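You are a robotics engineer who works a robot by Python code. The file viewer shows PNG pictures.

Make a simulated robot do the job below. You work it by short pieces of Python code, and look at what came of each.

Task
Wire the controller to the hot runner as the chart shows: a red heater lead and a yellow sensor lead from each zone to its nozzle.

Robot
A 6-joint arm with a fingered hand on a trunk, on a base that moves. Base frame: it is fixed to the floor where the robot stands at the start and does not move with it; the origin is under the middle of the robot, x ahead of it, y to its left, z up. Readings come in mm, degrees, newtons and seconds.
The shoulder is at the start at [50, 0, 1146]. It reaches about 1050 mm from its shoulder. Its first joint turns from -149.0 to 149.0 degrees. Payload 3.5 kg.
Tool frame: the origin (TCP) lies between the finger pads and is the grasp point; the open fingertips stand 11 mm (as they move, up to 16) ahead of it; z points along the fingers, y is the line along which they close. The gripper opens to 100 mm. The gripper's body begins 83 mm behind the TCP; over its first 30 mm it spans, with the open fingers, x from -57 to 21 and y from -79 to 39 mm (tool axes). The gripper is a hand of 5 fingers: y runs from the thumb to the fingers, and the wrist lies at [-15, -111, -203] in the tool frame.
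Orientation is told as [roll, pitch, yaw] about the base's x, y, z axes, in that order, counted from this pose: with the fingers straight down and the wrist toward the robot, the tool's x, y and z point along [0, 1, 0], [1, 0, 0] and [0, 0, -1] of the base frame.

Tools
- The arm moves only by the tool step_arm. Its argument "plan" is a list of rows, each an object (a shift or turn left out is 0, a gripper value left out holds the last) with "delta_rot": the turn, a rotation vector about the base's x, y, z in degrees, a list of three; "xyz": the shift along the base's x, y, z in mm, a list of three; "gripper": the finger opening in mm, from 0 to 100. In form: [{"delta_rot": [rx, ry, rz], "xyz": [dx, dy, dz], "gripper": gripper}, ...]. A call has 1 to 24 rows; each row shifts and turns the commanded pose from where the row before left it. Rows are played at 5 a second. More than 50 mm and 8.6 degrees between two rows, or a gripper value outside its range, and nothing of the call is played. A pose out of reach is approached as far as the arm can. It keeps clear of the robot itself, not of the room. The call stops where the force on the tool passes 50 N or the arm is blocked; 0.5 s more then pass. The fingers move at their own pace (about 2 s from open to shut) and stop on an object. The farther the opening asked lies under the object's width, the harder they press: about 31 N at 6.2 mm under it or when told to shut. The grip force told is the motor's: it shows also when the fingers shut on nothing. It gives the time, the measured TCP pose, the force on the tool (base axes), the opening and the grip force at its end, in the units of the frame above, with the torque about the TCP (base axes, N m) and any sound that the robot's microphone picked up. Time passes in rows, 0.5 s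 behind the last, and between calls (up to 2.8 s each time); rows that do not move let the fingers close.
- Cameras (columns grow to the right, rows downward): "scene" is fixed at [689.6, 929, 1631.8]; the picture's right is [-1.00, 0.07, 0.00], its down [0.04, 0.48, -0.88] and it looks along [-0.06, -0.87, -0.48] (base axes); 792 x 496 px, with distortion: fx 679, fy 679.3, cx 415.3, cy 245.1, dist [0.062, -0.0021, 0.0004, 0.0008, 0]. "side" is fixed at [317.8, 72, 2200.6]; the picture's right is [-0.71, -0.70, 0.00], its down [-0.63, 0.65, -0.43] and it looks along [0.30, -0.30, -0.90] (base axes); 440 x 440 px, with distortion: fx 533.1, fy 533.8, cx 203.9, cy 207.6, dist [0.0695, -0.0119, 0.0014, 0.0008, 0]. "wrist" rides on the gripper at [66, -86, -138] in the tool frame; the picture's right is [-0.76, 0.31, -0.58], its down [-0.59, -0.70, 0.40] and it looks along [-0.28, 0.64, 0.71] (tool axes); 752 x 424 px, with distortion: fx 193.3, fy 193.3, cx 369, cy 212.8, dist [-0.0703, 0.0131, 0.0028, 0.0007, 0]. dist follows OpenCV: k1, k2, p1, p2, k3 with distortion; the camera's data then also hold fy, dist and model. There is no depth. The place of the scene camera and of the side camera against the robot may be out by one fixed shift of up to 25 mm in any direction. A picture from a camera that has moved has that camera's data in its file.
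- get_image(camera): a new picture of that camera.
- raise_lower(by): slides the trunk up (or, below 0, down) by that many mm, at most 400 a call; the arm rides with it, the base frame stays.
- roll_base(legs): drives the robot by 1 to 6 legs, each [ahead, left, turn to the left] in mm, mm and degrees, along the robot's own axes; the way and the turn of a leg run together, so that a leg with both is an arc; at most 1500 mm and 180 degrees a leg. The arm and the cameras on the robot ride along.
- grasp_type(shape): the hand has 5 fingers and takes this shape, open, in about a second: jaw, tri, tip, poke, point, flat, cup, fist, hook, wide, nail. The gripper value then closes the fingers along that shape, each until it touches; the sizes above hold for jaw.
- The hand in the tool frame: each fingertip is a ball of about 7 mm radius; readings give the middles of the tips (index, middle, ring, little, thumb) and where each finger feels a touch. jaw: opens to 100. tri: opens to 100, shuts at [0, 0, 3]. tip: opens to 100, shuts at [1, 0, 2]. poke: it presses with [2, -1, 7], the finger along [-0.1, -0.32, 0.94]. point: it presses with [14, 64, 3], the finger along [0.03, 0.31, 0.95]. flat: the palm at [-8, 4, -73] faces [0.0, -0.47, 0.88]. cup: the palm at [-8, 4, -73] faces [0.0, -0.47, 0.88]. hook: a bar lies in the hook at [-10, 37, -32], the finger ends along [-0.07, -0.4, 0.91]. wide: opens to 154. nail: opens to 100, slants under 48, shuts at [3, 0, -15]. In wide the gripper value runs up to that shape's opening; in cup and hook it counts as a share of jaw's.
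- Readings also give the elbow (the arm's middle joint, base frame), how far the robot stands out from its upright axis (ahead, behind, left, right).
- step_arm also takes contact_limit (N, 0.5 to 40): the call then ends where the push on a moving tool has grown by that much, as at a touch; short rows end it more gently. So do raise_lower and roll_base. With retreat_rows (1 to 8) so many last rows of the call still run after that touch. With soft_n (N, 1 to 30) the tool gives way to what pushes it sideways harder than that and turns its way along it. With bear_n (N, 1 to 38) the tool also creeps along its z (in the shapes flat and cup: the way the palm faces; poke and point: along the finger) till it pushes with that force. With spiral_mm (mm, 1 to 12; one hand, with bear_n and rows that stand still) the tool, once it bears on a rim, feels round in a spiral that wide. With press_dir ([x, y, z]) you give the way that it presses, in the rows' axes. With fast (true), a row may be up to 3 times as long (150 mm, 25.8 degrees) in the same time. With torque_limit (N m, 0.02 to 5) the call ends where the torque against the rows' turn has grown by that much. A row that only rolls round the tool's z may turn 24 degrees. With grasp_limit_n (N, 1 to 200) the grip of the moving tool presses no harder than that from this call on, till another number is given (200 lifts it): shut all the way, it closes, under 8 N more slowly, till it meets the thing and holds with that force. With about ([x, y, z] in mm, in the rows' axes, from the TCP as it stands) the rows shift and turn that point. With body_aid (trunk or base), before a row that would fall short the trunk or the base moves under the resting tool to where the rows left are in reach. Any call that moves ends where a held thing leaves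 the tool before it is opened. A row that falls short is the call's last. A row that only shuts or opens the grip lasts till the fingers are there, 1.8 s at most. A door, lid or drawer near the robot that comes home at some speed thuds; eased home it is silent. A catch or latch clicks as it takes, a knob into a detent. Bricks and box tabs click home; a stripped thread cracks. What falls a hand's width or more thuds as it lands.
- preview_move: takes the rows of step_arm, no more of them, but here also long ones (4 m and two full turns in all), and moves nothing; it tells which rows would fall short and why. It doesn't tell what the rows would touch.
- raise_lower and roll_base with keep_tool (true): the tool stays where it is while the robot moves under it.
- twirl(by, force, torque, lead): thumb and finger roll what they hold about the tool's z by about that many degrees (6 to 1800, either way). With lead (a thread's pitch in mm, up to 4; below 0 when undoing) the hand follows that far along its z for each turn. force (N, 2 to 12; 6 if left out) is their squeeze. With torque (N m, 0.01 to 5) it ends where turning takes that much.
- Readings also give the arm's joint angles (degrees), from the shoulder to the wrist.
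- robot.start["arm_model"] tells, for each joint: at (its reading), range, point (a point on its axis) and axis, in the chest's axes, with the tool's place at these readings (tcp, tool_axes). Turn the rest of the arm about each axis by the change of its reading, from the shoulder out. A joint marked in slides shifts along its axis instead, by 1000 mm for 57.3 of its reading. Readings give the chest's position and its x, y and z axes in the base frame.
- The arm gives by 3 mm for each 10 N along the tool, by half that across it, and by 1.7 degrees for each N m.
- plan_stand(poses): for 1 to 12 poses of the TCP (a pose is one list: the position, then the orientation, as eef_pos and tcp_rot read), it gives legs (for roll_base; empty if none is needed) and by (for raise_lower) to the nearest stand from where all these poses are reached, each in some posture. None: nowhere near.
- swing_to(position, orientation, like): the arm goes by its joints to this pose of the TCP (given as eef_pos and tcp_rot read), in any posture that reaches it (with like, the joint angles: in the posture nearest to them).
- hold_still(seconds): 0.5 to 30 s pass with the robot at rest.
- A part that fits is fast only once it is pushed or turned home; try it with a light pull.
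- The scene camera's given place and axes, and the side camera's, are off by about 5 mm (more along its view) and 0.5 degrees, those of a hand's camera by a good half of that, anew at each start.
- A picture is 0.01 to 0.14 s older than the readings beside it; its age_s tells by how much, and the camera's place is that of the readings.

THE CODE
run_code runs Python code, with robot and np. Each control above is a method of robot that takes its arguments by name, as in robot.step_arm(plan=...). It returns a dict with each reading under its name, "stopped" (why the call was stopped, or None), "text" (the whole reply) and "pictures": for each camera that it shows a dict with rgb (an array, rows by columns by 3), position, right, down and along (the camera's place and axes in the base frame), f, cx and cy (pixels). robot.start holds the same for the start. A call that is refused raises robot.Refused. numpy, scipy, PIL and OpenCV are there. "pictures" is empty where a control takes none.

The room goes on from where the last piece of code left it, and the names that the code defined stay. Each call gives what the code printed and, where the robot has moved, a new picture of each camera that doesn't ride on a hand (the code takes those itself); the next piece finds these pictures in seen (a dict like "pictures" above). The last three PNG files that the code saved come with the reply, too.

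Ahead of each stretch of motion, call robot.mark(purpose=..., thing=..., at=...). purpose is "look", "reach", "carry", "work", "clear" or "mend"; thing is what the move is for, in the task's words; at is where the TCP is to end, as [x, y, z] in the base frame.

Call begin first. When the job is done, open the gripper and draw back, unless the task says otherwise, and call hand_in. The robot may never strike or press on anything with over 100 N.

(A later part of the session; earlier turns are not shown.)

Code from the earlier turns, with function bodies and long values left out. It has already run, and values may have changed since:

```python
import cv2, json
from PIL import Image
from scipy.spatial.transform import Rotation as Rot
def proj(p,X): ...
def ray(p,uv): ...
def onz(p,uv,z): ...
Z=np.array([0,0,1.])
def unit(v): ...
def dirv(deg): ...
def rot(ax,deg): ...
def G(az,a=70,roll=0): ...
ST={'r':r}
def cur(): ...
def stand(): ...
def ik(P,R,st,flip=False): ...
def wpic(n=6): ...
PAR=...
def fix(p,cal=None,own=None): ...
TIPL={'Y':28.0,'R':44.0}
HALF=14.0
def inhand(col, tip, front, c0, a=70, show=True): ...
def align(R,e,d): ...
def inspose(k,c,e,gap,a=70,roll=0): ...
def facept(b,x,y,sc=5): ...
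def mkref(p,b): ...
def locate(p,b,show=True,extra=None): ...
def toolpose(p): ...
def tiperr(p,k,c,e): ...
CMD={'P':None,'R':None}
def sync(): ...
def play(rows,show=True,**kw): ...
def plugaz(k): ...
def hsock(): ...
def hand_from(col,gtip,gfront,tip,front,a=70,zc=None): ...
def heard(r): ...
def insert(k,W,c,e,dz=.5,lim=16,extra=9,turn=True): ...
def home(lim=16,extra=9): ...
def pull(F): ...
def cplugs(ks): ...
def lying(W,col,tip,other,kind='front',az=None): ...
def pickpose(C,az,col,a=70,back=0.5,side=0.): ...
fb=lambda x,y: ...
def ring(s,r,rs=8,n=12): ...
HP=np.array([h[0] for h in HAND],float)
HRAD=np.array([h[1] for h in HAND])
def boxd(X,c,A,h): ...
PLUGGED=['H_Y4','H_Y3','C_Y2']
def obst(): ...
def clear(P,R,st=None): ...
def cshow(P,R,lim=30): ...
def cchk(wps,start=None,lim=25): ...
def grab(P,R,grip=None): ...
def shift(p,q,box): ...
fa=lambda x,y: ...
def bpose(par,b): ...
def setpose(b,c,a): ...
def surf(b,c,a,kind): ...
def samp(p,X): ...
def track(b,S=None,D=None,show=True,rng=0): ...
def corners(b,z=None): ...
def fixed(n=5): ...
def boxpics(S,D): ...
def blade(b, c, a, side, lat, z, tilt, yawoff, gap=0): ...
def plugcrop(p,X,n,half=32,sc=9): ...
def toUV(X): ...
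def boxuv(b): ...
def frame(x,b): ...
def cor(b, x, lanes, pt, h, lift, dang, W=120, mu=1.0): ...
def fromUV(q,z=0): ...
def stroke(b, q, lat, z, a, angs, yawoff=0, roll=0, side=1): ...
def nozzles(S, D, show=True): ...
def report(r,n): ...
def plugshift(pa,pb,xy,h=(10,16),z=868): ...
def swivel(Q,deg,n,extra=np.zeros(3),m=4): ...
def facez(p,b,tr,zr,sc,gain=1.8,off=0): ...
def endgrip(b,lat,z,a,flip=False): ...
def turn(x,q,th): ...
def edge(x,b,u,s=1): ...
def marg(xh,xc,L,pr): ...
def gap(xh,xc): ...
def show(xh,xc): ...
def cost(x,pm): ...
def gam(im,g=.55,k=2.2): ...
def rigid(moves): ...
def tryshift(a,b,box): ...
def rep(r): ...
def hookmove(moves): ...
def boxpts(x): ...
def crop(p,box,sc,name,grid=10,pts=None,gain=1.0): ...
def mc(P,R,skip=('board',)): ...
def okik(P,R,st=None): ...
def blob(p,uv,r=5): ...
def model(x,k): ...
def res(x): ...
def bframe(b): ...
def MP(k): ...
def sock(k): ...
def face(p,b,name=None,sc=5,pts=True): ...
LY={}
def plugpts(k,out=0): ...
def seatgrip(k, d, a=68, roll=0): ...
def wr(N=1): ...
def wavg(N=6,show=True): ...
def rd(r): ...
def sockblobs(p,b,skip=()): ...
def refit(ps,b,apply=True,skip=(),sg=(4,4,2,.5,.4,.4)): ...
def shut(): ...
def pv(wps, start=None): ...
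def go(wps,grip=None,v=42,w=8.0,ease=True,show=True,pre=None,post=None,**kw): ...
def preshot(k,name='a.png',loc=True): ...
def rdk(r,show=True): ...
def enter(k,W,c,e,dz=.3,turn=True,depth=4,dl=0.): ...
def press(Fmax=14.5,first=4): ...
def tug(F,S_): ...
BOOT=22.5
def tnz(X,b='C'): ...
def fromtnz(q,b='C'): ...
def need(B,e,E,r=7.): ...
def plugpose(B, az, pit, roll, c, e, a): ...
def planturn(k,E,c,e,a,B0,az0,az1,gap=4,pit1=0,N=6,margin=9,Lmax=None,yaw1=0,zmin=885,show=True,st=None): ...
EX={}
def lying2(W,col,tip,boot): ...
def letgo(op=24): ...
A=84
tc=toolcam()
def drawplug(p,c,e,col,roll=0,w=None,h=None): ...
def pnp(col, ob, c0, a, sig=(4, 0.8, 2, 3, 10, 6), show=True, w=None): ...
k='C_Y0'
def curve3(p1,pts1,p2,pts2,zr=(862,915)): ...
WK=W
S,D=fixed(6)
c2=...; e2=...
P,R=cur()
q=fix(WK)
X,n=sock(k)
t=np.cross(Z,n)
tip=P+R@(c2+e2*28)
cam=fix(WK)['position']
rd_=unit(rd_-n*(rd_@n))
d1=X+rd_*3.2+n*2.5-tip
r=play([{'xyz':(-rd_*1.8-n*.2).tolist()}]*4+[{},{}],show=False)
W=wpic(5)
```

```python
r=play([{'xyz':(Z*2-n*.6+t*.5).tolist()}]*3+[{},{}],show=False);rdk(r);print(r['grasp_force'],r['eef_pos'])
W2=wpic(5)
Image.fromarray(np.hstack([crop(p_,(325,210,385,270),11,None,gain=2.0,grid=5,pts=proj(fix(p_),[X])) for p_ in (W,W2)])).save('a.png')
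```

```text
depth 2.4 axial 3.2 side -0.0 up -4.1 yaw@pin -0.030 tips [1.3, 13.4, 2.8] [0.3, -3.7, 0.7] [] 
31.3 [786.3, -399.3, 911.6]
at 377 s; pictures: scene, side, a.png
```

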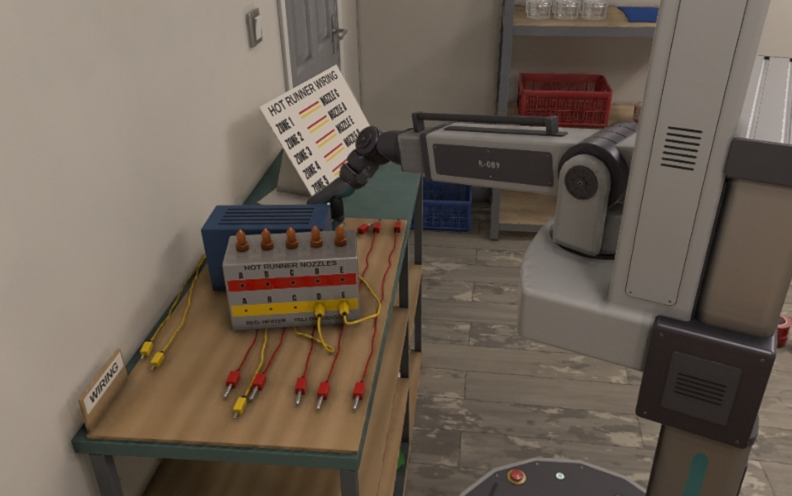

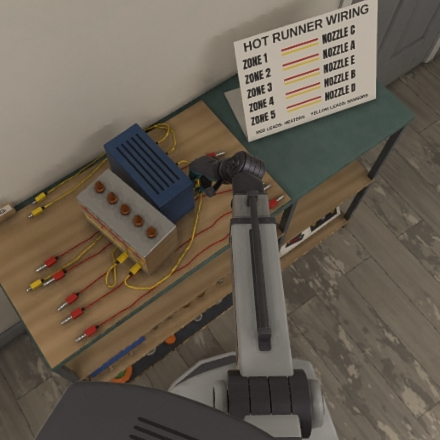

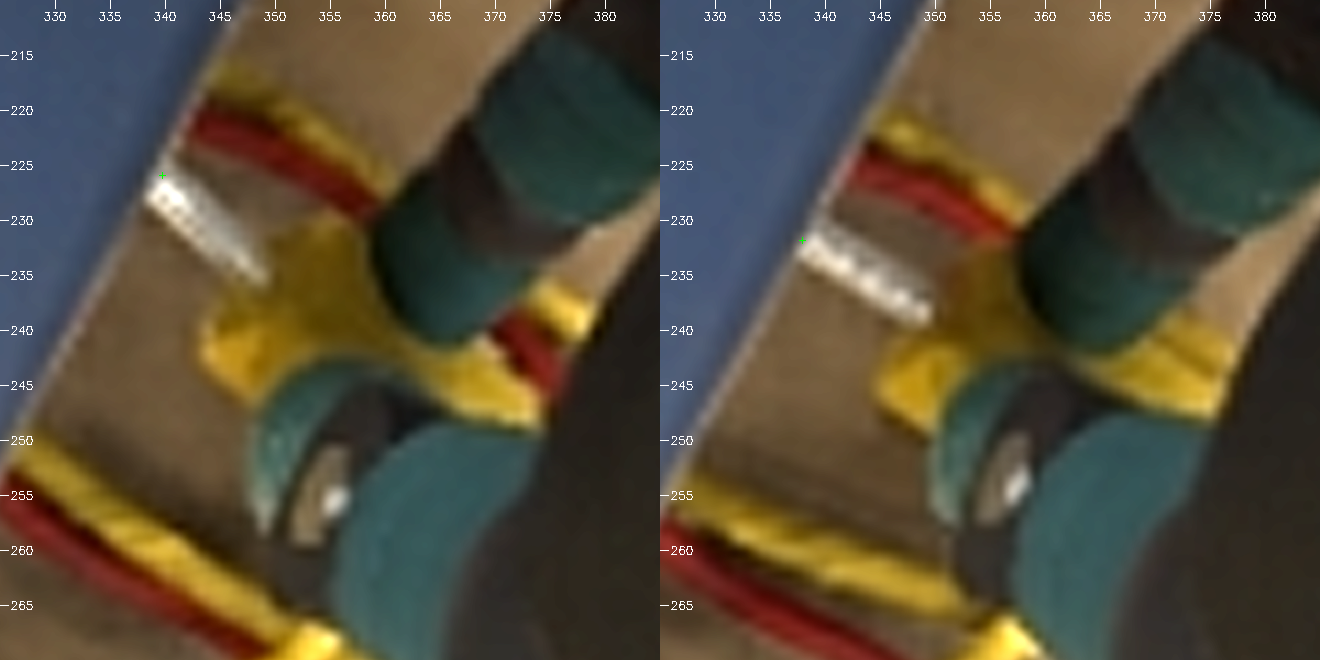

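```python
r=play([{'xyz':(Z*.5-n*1.5).tolist()}]*4,show=False,contact_limit=5);rdk(r);print(r['grasp_force'],r['eef_pos'],r['moment'])
W=W2;W2=wpic(5)
Image.fromarray(np.hstack([crop(p_,(325,210,385,270),11,None,gain=2.0,grid=5,pts=proj(fix(p_),[X])) for p_ in (W,W2)])).save('a.png')
```

```text
depth 5.6 axial 3.2 side 0.4 up -1.3 yaw@pin -0.029 tips [1.3, 13.4, 2.8] [0.7, -2.7, 1.1] [] STOP
31.1 [786.2, -396.1, 914.4] [-0.01, -0.01, -0.04]
at 379 s; pictures: scene, side, a.png
```

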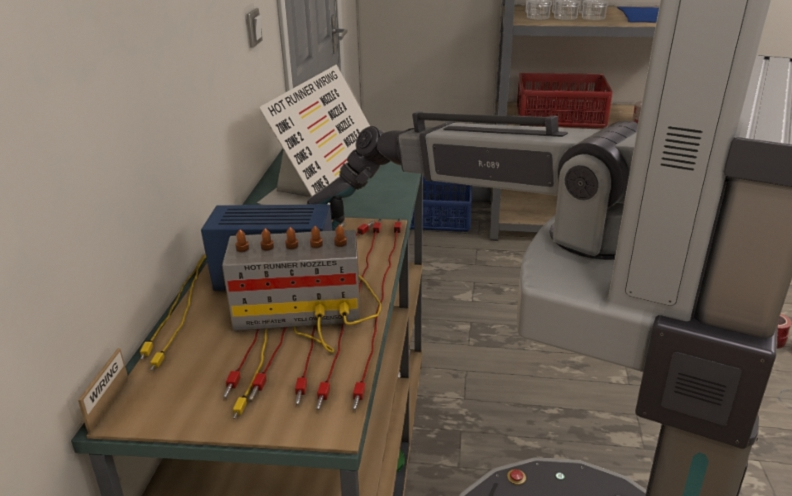

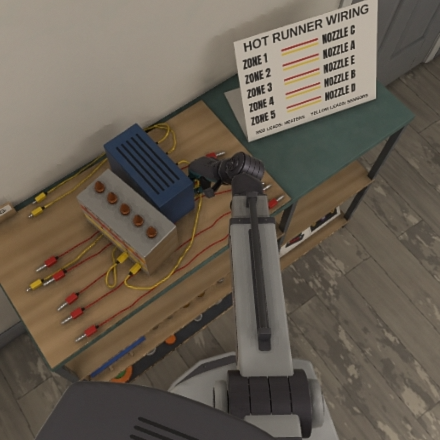

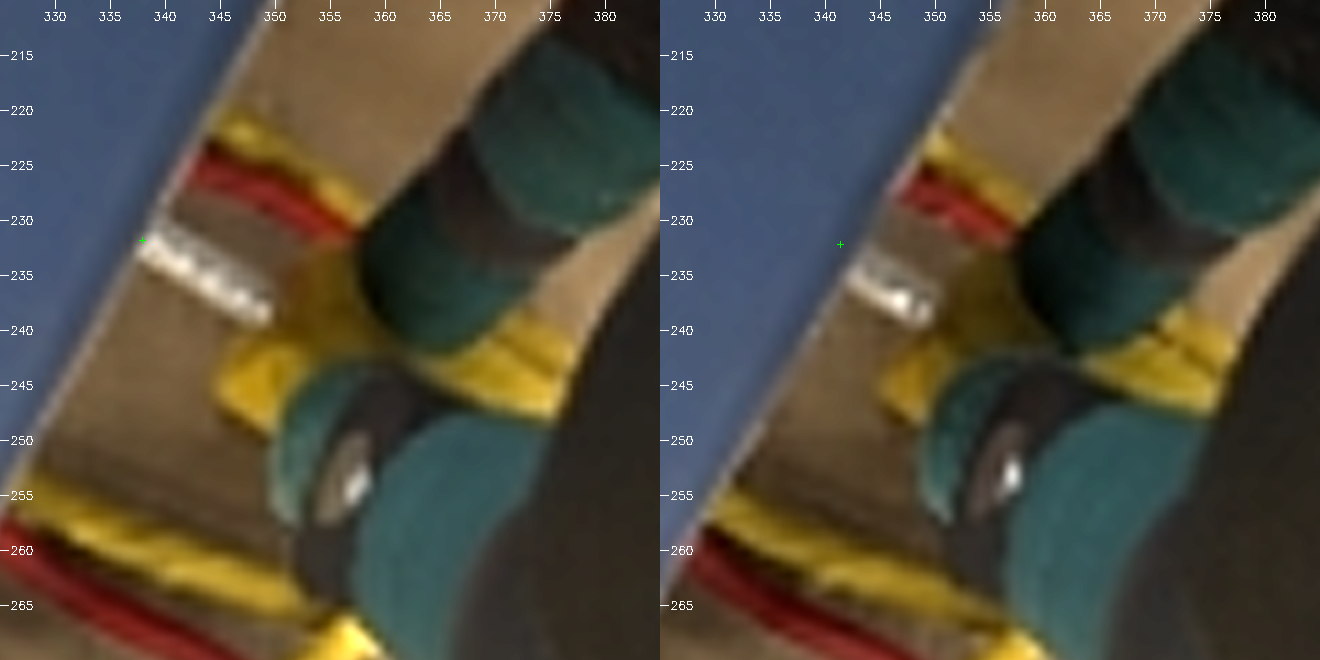

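```python
sync();P,R=cur();M=rot(t,6)
if (M@n)[2]<0: M=rot(t,-6)
Pn=X+M@(P-X);dr=np.degrees(Rot.from_matrix(M).as_rotvec());print(Pn-P,dr)
r=play([{'xyz':((Pn-P)/2-n*.5).tolist(),'delta_rot':(dr/2).tolist()}]*2+[{'xyz':(-n*1.5-t*.4).tolist()}]*3,show=False,contact_limit=5);rdk(r);print(r['grasp_force'],r['eef_pos'],r['tcp_rot'],r['moment'],tnz(r['eef_pos']))
W=W2;W2=wpic(5)
Image.fromarray(np.hstack([crop(p_,(325,210,385,270),11,None,gain=2.0,grid=5,pts=proj(fix(p_),[X])) for p_ in (W,W2)])).save('a.png')
```

```text
[0.1 0.6 2.1] [-6.   0.6  0. ]
depth 8.8 axial 5.1 side 0.7 up -0.2 yaw@pin 0.018 tips [1.3, 13.4, 2.8] [0.7, -2.7, 1.1] [] STOP
31.4 [785.6, -392.9, 916.0] [8.7, 0.1, -7.3] [-0.02, -0.05, 0.0] [-100.    17.2  916. ]
at 381 s; pictures: scene, side, a.png
```

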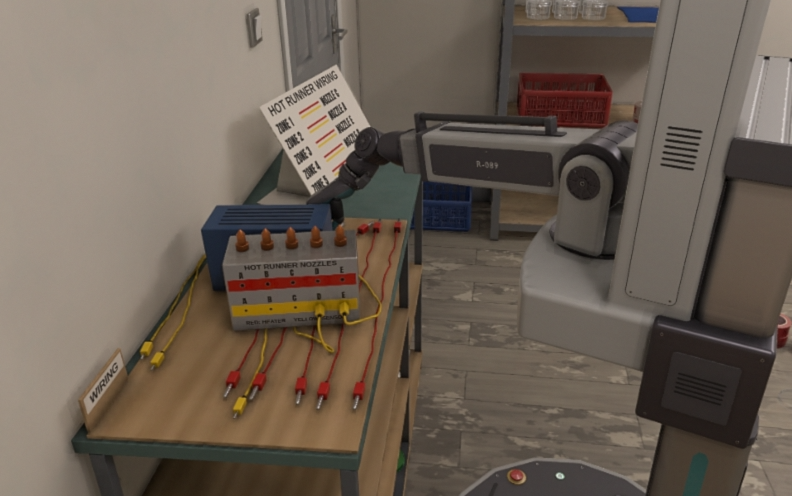

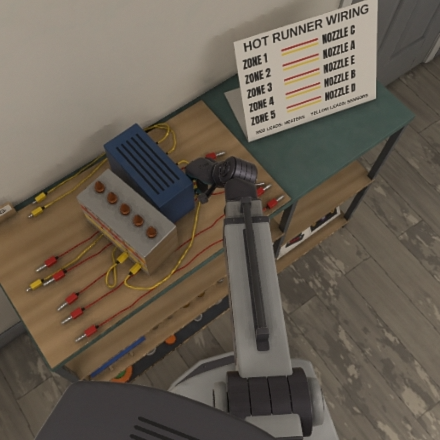

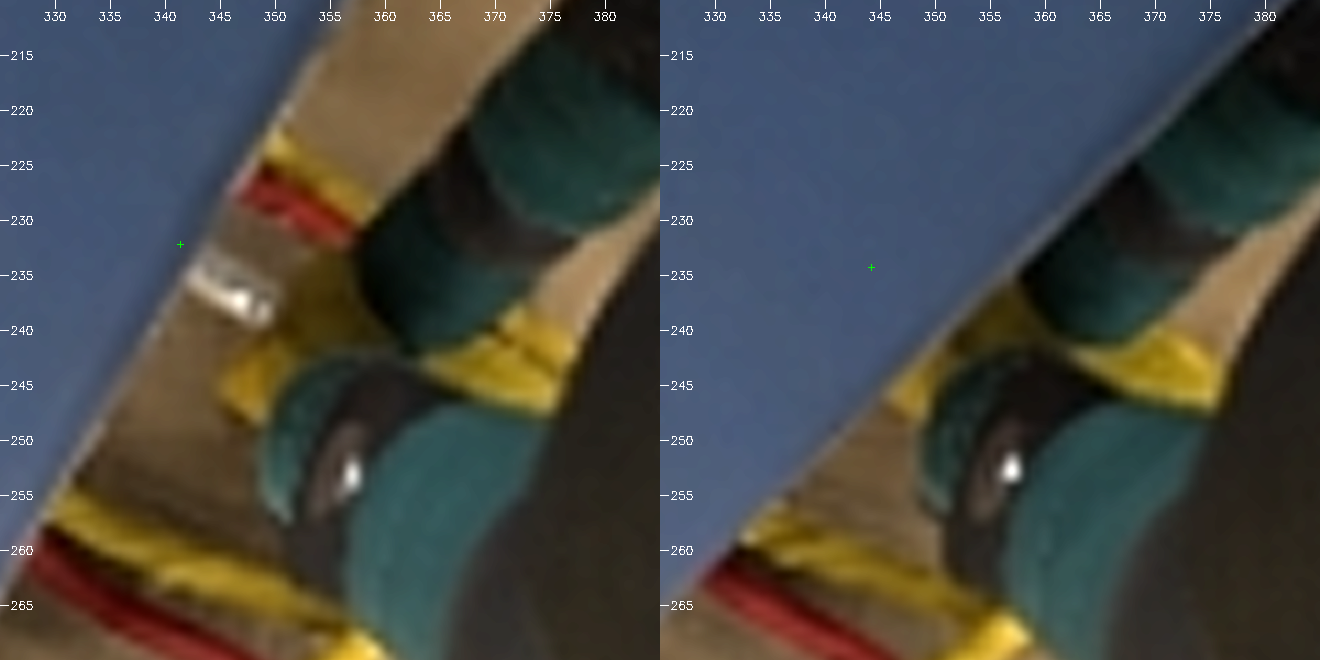

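```python
def regrip(k,d=25,a=68,op=23):
    X,n=sock(k);Pn,Rn=seatgrip(k,d,a);Pn=Pn-Rn[:,1]*1.2
    play([{'gripper':op}],show=False);sync()
    go([(Pn,Rn)],v=6,w=6,ease=False,show=False)
    W=shut();y=np.cross(Z,n)*np.sign(np.cross(Z,n)@Rn[:,1]);PL=TIPL[k[2]]-HALF
    ST['ins']=dict(k=k,P0=CMD['P'].copy(),gap=-(PL-5.5),n=n,PL=PL,y=y,side=0.);return W
robot.mark(purpose='work',thing='yellow sensor plug into zone 1',at=seatgrip(k,20)[0].tolist())
W=regrip(k,25.5)
crop(W,(305,205,390,275),12,'a.png',gain=2.0,pts=proj(fix(W),[MP(k)]))
```

```text
t 385.7 pos [792.0, -402.0, 912.2] rpy [21.8, -0.1, -5.8] F [-1.8, -1.1, 0.6] w 8.7 30.8 q [16.4, 78.7, 0.0, 4.3, 42.4, -66.4, -46.8]  
    mean force: [-0.19, 0.0, -0.01] | touch: [[1.2, 9.4, 3.0], -, -, -, [0.1, -3.3, 2.0]] | joints allow a turn about the tool's z of: [150.0, -30.0] | stops so far: 1, the hardest at 51 N
[[1.0, 13.1, 2.9], [-7.9, -14.0, -35.6], [-23.4, -18.7, -48.2], [-31.2, -18.1, -57.0], [-0.4, -7.7, 1.4]]
at 386 s; pictures: scene, side, a.png
```

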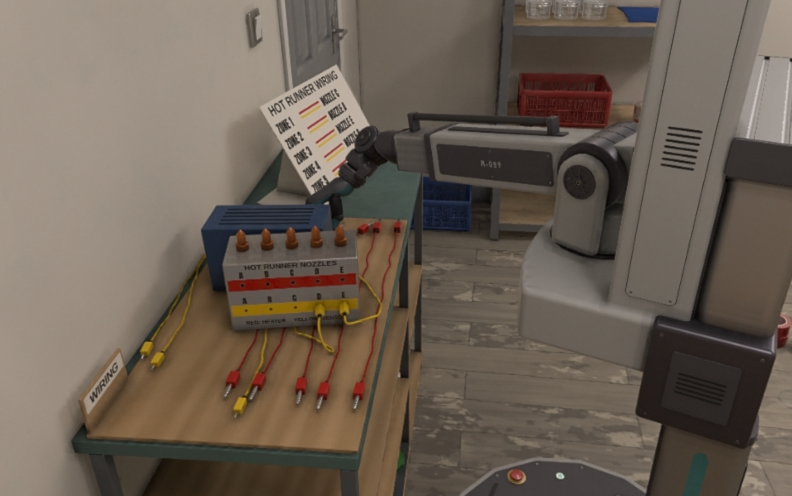

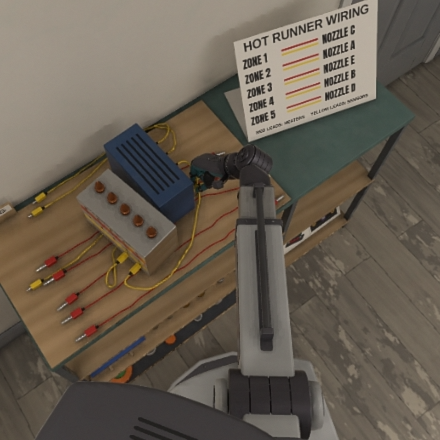

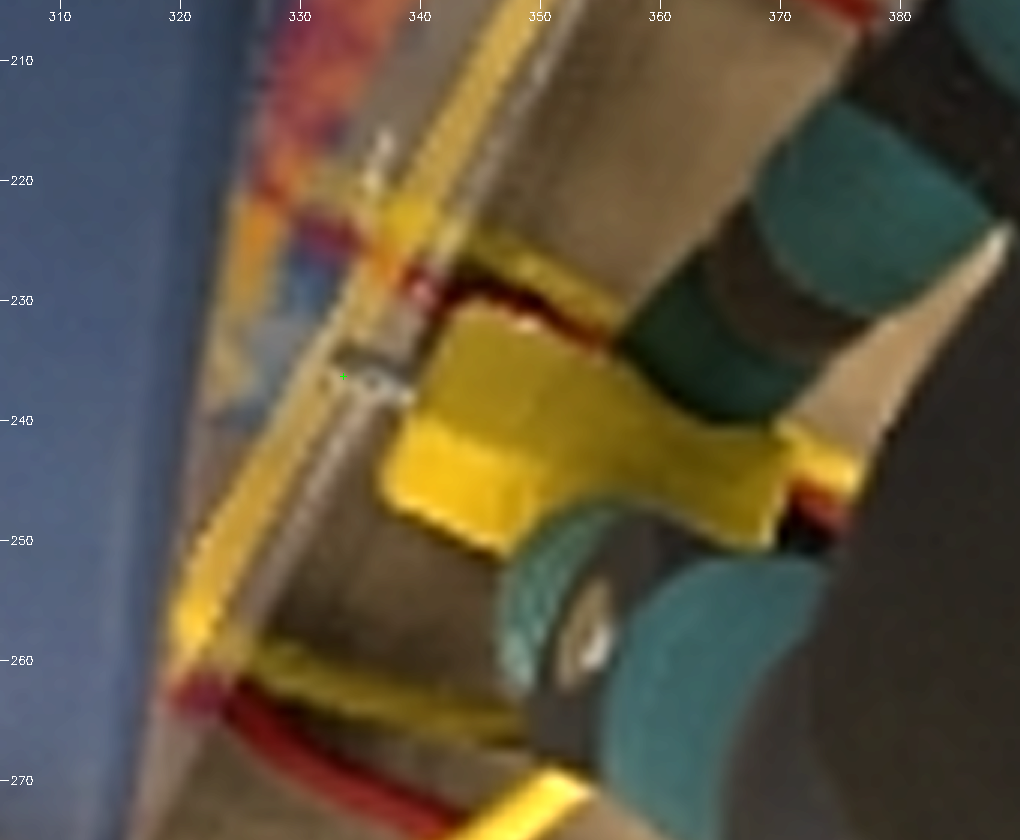

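```python
ok,F,S_=press()
if ok: print('holds',tug(F,S_))
W=wpic(4);crop(W,(270,180,420,300),8,'a.png',gain=1.8)
```

```text
depth 13.2 axial 1.8 side 0.3 up 0.0 yaw@pin -0.003 tips [1.3, 15.1, 3.6] [-0.3, -5.5, 0.9] [] STOP
depth 14.1 axial 5.8 side 1.1 up 1.5 yaw@pin -0.051 tips [1.3, 15.1, 3.6] [-0.3, -5.5, 0.9] [] 
depth 16.3 axial 8.3 side 2.4 up 0.3 yaw@pin -0.075 tips [1.3, 15.1, 3.6] [-1.5, -4.4, 1.1] ['heard: snap'] 
depth 12.8 axial -4.9 side 1.0 up 0.2 yaw@pin 0.057 tips [1.3, 15.1, 3.6] [0.8, -5.0, 0.8] [] 
holds True
at 389 s; pictures: scene, side, a.png
```

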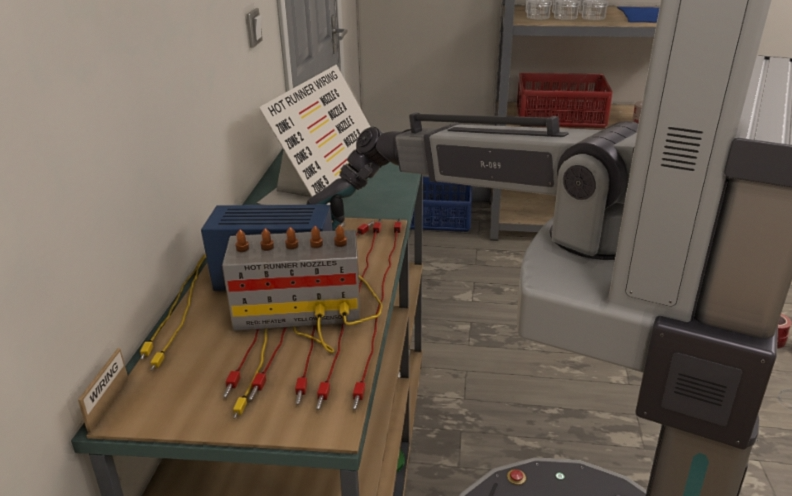

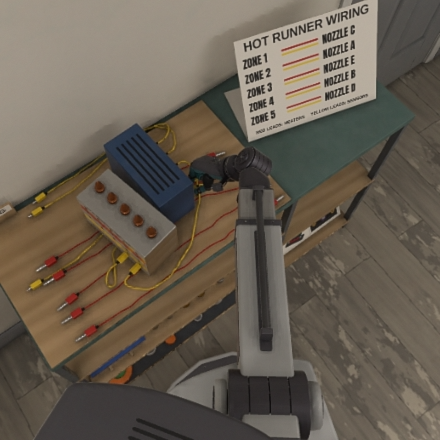

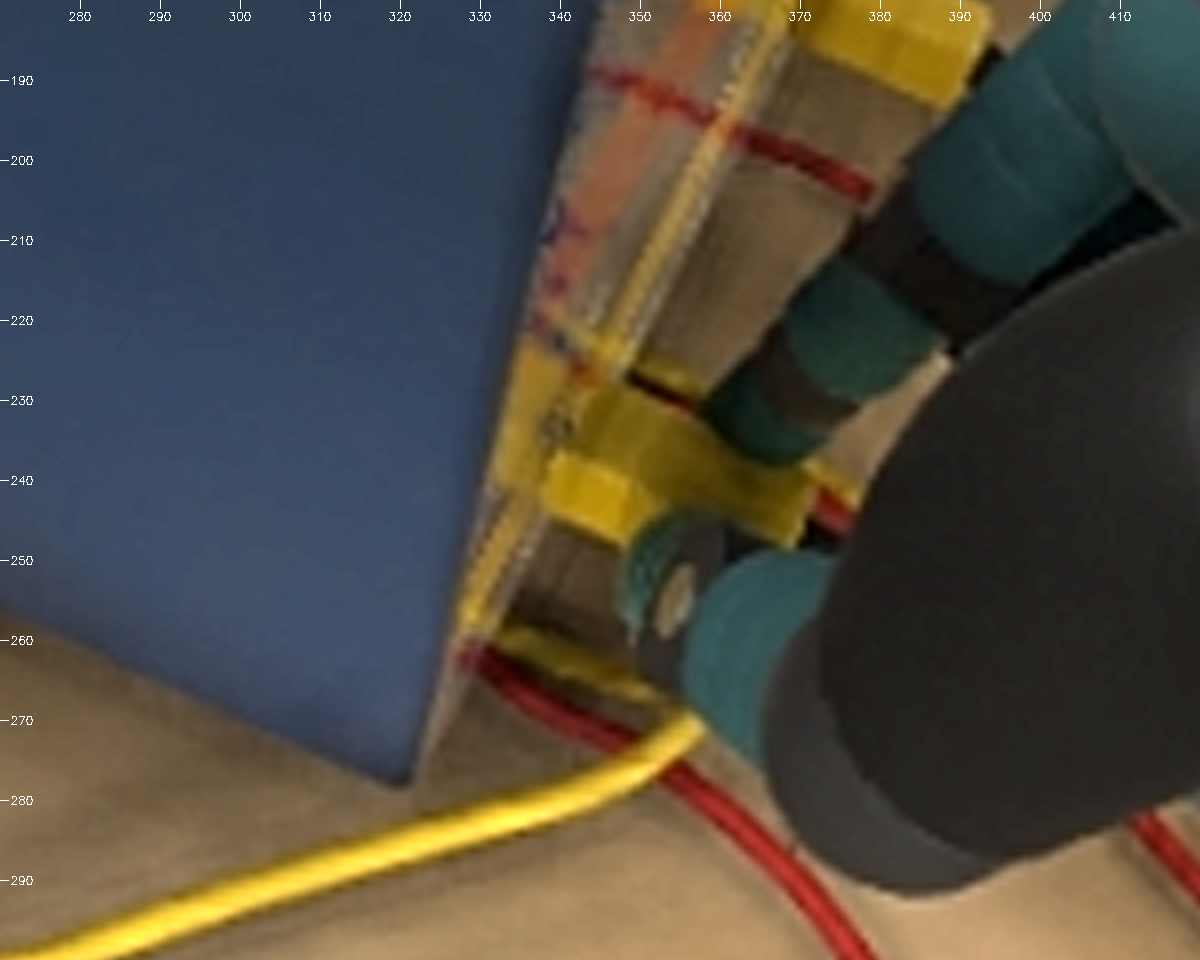

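```python
PLUGGED.append('C_Y0')
C,az=LY['Y3b'];C=(C+LY['Y3'][0])/2+np.array([.8,-.6,0])
for a,az_ in ((74,-103),(76,-101),(76,-98),(78,-100)):
    Pg,Rg=pickpose(C,az_,'Y',a=a,back=5);print(a,az_,okik(Pg+Z*26,Rg),mc(Pg,Rg),ik(Pg+Z*26,Rg,stand()).round())
A=76;Pg,Rg=pickpose(C,-100,'Y',a=A,back=5);P,R=cur();n=ST['ins']['n']
wps=[(P+n*12+Z*24,R),(fromtnz((-75,85,945)),G(25,78)),(fromtnz((-65,118,935)),G(-45,80)),(Pg+Z*27+n*2,Rg)]
cchk(wps,lim=25);print(pv(wps))
```

```text
74 -103 False (7, 'C_Y0', 'kn') [  -0.   81.  746.  -25. -113.  165.]
76 -101 False (10, 'C_Y0', 'kn') [   0.   81.  744.  -24. -113.  162.]
76 -98 True (10, 'C_Y0', 'kn') [  -0.   81.  739.  -26. -111.  160.]
78 -100 False (13, 'C_Y0', 'kn') [   1.   82.  744.  -23. -113.  160.]
rows 25 ok min [  -2.3   78.6  507.2  -38.3 -112.3  -46.9] max [ 17.1  83.6 743.1  42.6 -44.6 161.2]
clearance {'C': (21, 'thumb', 0), 'C_Y0': (13, 'pip', 0)}
(True, 'every row is in reach')
at 389 s; pictures: scene, side
```

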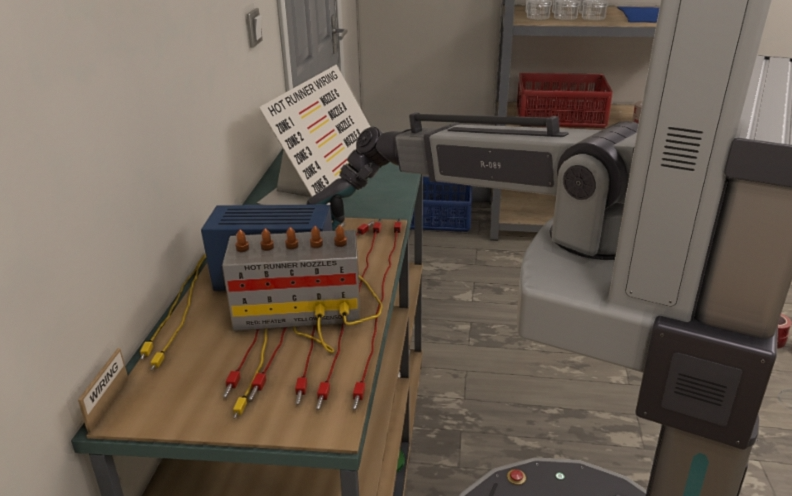

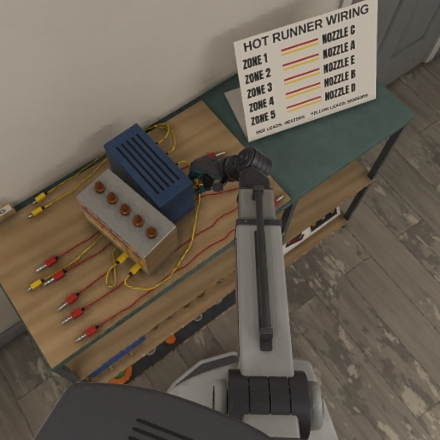

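```python
A=77;Pg,Rg=pickpose(C,-100,'Y',a=A,back=5)
robot.mark(purpose='reach',thing='yellow sensor lead for zone 2',at=Pg.tolist())
P,R=letgo(24)
wps=[(P+n*12+Z*24,R),(fromtnz((-75,85,945)),G(25,78)),(fromtnz((-65,118,935)),G(-45,80)),(Pg+Z*27+n*2,Rg)]
go(wps,v=22,w=8.45)
W=wpic(5);WL=W
Image.fromarray(cv2.resize(np.clip(W['rgb']*1.3,0,255).astype(np.uint8),None,fx=1.9,fy=1.9,interpolation=cv2.INTER_CUBIC)).save('b.png')
crop(W,(280,200,400,310),10,'a.png',gain=1.5,pts=proj(fix(W),[C,C+dirv(az)*28,C+dirv(az)*14]))
```

```text
t 394.1 pos [808.9, -482.1, 942.4] rpy [11.6, 0.3, -96.9] F [-0.2, 0.2, -0.1] w 23.5 0.0 q [0.8, 83.2, 0.0, 4.1, -33.1, -61.3, 80.4]  
    joints allow a turn about the tool's z of: [110.0, -220.0] | stops so far: 1, the hardest at 51 N
t 396.9 pos [811.7, -501.1, 899.5] rpy [13.2, -0.2, 169.7] F [0.6, -0.7, 0.3] w 23.5 0.0 q [0.6, 81.5, 0.0, 15.3, -24.5, -112.5, 161.0]  
    joints allow a turn about the tool's z of: [10.0, -330.0] | stops so far: 1, the hardest at 51 N
at 397 s; pictures: scene, side, b.png, a.png
```

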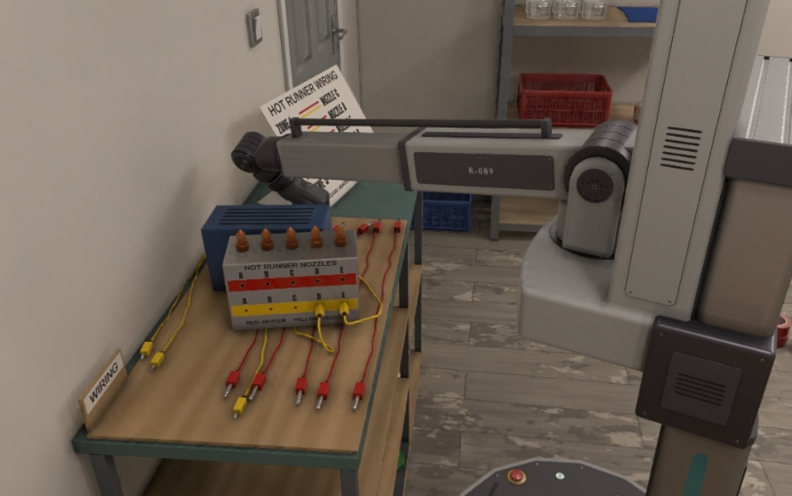

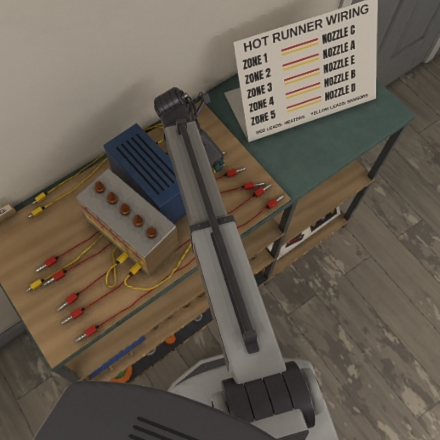

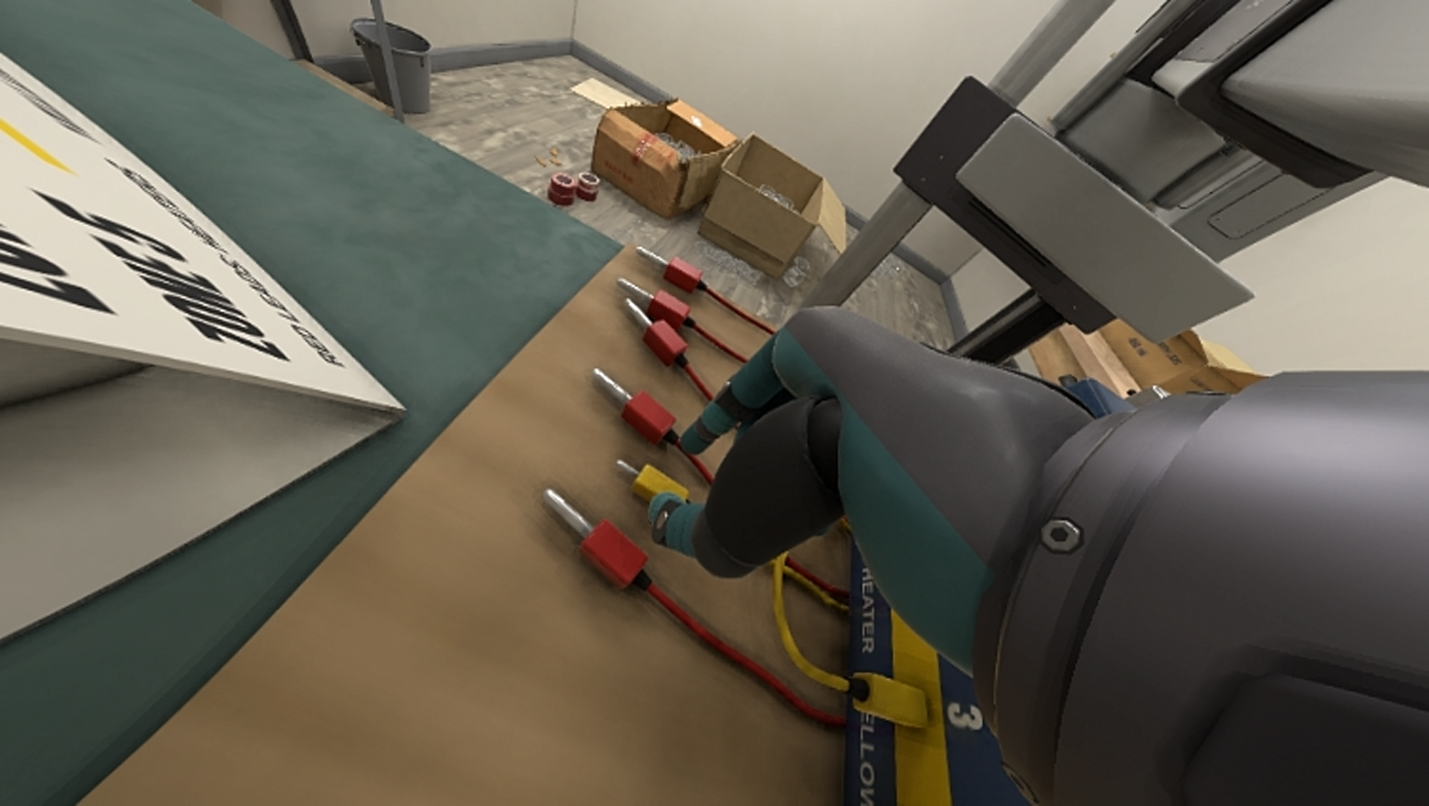

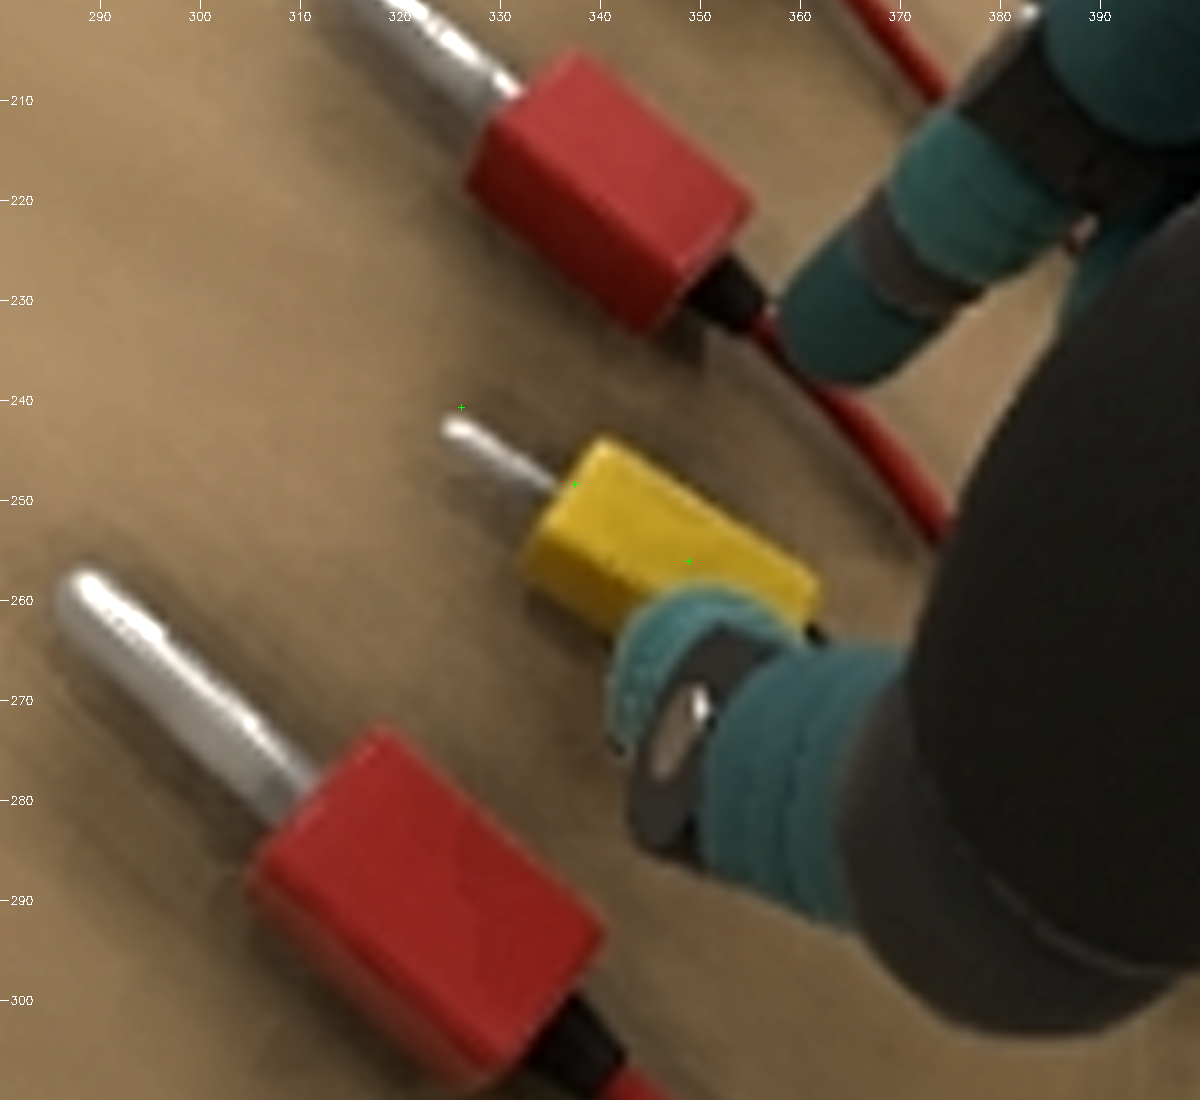

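```python
C,az=lying(WL,'Y',(324,242.2),(336,249.3),'front')
Pg,Rg=pickpose(C,-101.5,'Y',a=A,back=4);Pg[2]=872.2
go([(Pg+Z*12,Rg),(Pg,Rg)],v=10)
W=shut()
crop(W,(295,200,390,275),12,'a.png',gain=1.5)
```

```text
plug [ 810.  -506.1  867.5] az -103.5 len 14.1
t 397.9 pos [812.6, -501.4, 873.0] rpy [13.5, 0.1, 168.3] F [-0.3, 0.6, 0.6] w 23.5 0.1 q [0.7, 79.5, 0.0, 15.6, -23.5, -110.8, 163.1]  
    joints allow a turn about the tool's z of: [10.0, -330.0] | stops so far: 1, the hardest at 51 N
t 400.0 pos [812.6, -501.2, 873.1] rpy [13.4, 0.1, 168.3] F [0.1, 0.2, 0.5] w 12.5 30.7 q [0.7, 79.5, 0.0, 15.6, -23.4, -110.8, 163.1]  
    mean force: [-0.02, 0.04, -0.09] | touch: [[0.7, 11.6, 3.4], -, -, -, [0.6, -1.2, 1.9]] | joints allow a turn about the tool's z of: [10.0, -330.0] | stops so far: 1, the hardest at 51 N
[[1.7, 14.9, 3.4], [-9.0, -11.5, -35.0], [-22.2, -17.9, -47.0], [-32.8, -17.5, -55.8], [1.1, -6.1, 2.1]]
at 400 s; pictures: scene, side, a.png
```

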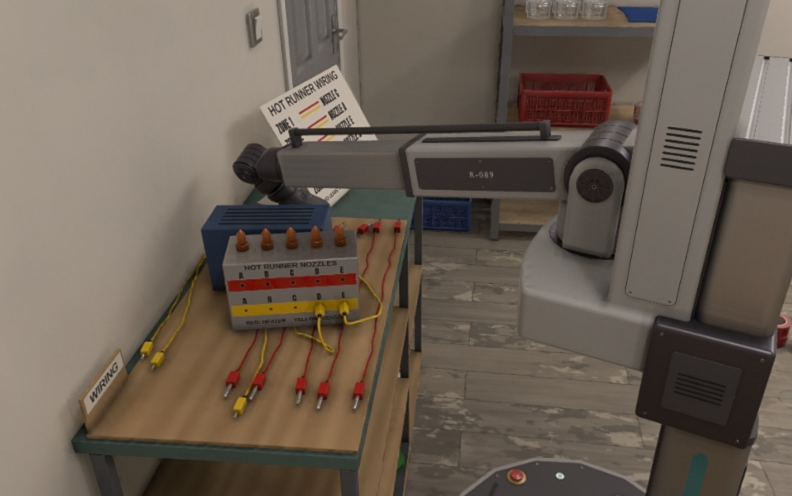

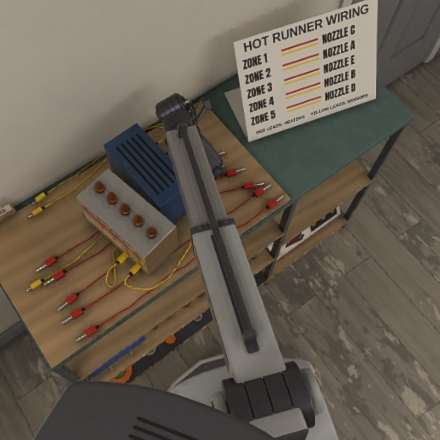

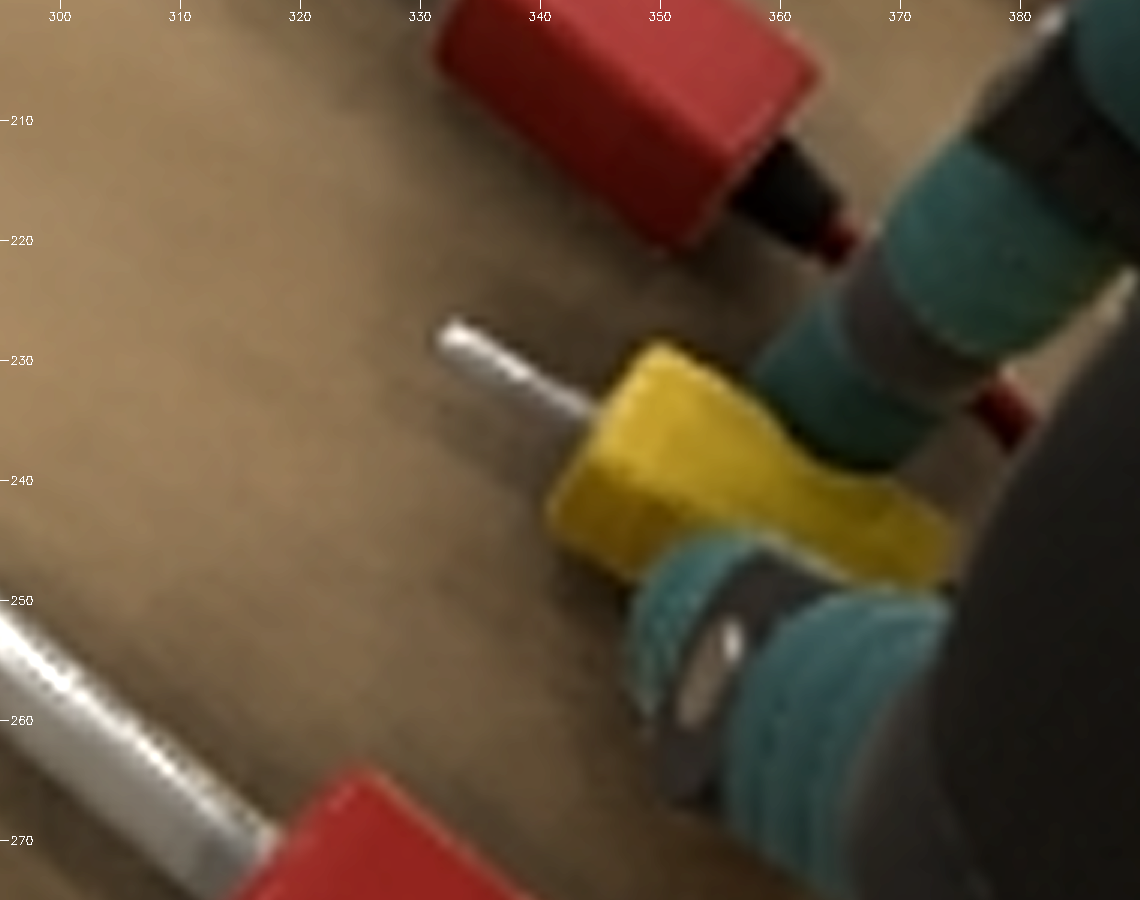

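```python
GT,GF=(331.6,227.3),(345.0,235.0);k='C_Y1'
HC,HE=hand_from('Y',GT,GF,GT,GF,A)
P,R=cur();B=P+R@(HC-HE*BOOT);ew=R@HE;az0=np.degrees(np.arctan2(ew[1],ew[0]))
w=planturn(k,EX['Y3'],HC,HE,A,B-dirv(az0)*9+Z*20,az0,PAR['Ca']+180,gap=9,pit1=0,Lmax=99,zmin=917,margin=8)
cchk(w,lim=20);print(pv(w))
```

```text
c0 [1.3 6.5 5.1] len 14.1 finger mid y 4.4
fwd,lat,up,yaw,pitch [-0.2  0.2  0.   1.2  0.2] res [-0.1  0.1  0.2 -0.1] c [1.7 5.8 3.7] tip [28.9  6.4  9.9]
az -103 boot [-65.  93. 890.] pit 0 roll 0 need 100 C_Y0 11 [  -0.   81.  747.  -23. -113.  163.]
az  -76 boot [-63.  80. 916.] pit 1 roll 1 need 99 C 12 [  -4.   83.  694.  -33. -103.  142.]
az  -49 boot [-61.  69. 928.] pit 1 roll 2 need 99 C 8 [ -6.  83. 635. -38. -88. 122.]
az  -23 boot [-59.  63. 932.] pit 1 roll 2 need 99 C 13 [ -6.  83. 579. -36. -71. 100.]
az    4 boot [-57.  61. 930.] pit 1 roll 3 need 99 C 8 [ -2.  82. 540. -27. -55.  72.]
az   31 boot [-54.  60. 925.] pit 1 roll 2 need 96 C_Y2 8 [  3.  81. 525.  -5. -44.  32.]
az   58 boot [-51.  60. 917.] pit 1 roll 1 need 93 C_Y0 9 [  8.  81. 538.  21. -47. -12.]
az   85 boot [-46.  59. 909.] pit 0 roll 0 need 89 C_Y0 -2 [ 12.  80. 577.  36. -61. -47.]
rows 25 ok min [  -6.4   79.5  524.9  -37.8 -112.8  -46.6] max [ 12.3  83.1 751.8  36.  -43.7 163.2]
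clearance {'C_Y0': (-2, 'thumb', 25), 'board': (18, 'thumb', 0), 'C': (8, 'thumb', 16), 'C_Y2': (18, 'pip', 25)}
(True, 'every row is in reach')
at 400 s; pictures: scene, side
```

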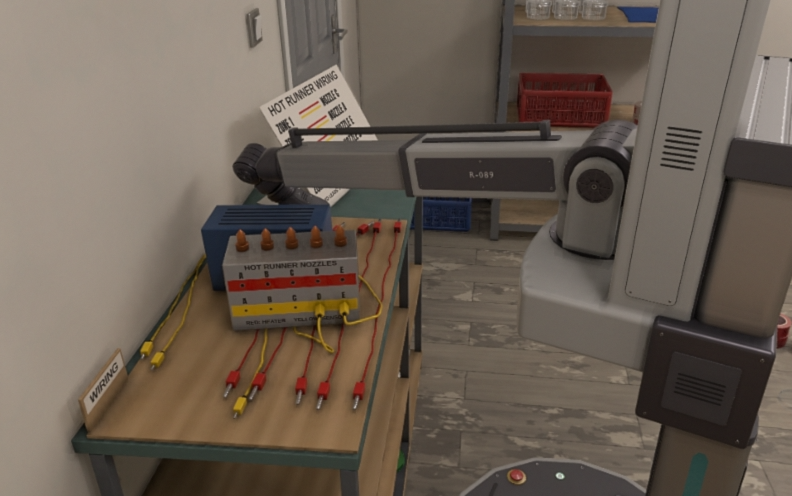

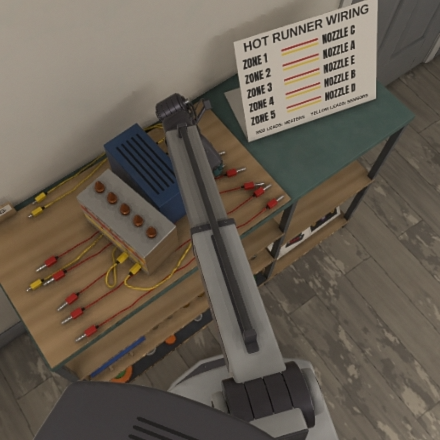

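```python
for uv,x in (((384,271),1),((400,240),3),((358,254),1)):
    d=ray(tc,uv)[0];print(tc['position']+d*(x-tc['position'][0])/d[0])
HP[12]=[1,-26,-15];HRAD[12]=10.5
w=planturn(k,EX['Y3'],HC,HE,A,B-dirv(az0)*11+Z*20,az0,PAR['Ca']+180,gap=8,pit1=0,Lmax=95,zmin=915,margin=7)
cchk(w,lim=20)
robot.mark(purpose='carry',thing='yellow sensor plug to zone 2',at=w[-1][0].tolist())
r=go(w,v=14,w=8.45)
W=preshot(k)
```

```text
[  1.  -33.5 -48.5]
[  3.  -15.5 -58.9]
[ 1.  -8.5 -3.8]
az -103 boot [-64.  91. 890.] pit 0 roll 0 need 98 C_Y0 9 [  -0.   81.  746.  -23. -113.  163.]
az  -76 boot [-62.  76. 914.] pit -0 roll 1 need 95 C 10 [  -4.   83.  694.  -32. -103.  142.]
az  -49 boot [-61.  66. 925.] pit -0 roll 2 need 95 C 7 [ -6.  83. 637. -36. -89. 121.]
az  -23 boot [-61.  62. 927.] pit -0 roll 3 need 95 C 11 [ -5.  83. 583. -35. -72.  99.]
az    4 boot [-60.  60. 925.] pit 0 roll 3 need 95 C 7 [ -2.  82. 542. -26. -56.  71.]
az   31 boot [-58.  60. 921.] pit 0 roll 2 need 94 C_Y2 7 [  3.  81. 525.  -6. -45.  32.]
az   58 boot [-53.  59. 915.] pit 0 roll 1 need 92 C_Y0 7 [  8.  80. 537.  20. -47. -12.]
az   85 boot [-46.  58. 909.] pit 0 roll 0 need 88 C_Y0 -1 [ 12.  80. 576.  36. -61. -46.]
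rows 25 ok min [  -6.2   79.5  524.5  -36.5 -112.9  -46.5] max [ 12.3  83.1 751.8  35.9 -43.9 163.2]
clearance {'C_Y0': (-1, 'thumb', 25), 'board': (17, 'thumb', 0), 'C': (7, 'thumb', 16), 'C_Y2': (18, 'pip', 25)}
t 403.1 pos [841.2, -437.8, 929.7] rpy [12.4, 3.1, -100.1] F [0.1, 0.1, -0.6] w 12.3 31.3 q [-4.3, 82.5, 0.0, 4.8, -32.9, -65.2, 88.1]  
    touch: [[0.4, 11.6, 2.7], -, -, -, [0.1, -0.6, 2.2]] | joints allow a turn about the tool's z of: [100.0, -230.0] | stops so far: 1, the hardest at 51 N
t 405.9 pos [831.2, -418.9, 911.3] rpy [12.7, 0.1, -4.2] F [-0.8, 0.7, -0.8] w 12.3 31.1 q [12.5, 80.3, 0.0, 5.5, 35.9, -60.7, -46.6]  
    touch: [[0.4, 12.4, 2.8], -, -, -, [0.6, -1.2, 1.7]] | joints allow a turn about the tool's z of: [160.0, -100.0] | stops so far: 1, the hardest at 51 N
own [0.45, -0.33, 0.09, 0.12, 0.03, 0.1] corr 0.48
[[1.6, 16.4, 3.2], [-7.9, -15.2, -49.2], [-23.5, -19.2, -55.3], [-31.9, -17.1, -62.9], [0.6, -5.6, 2.1]]
at 406 s; pictures: scene, side, a.png
```

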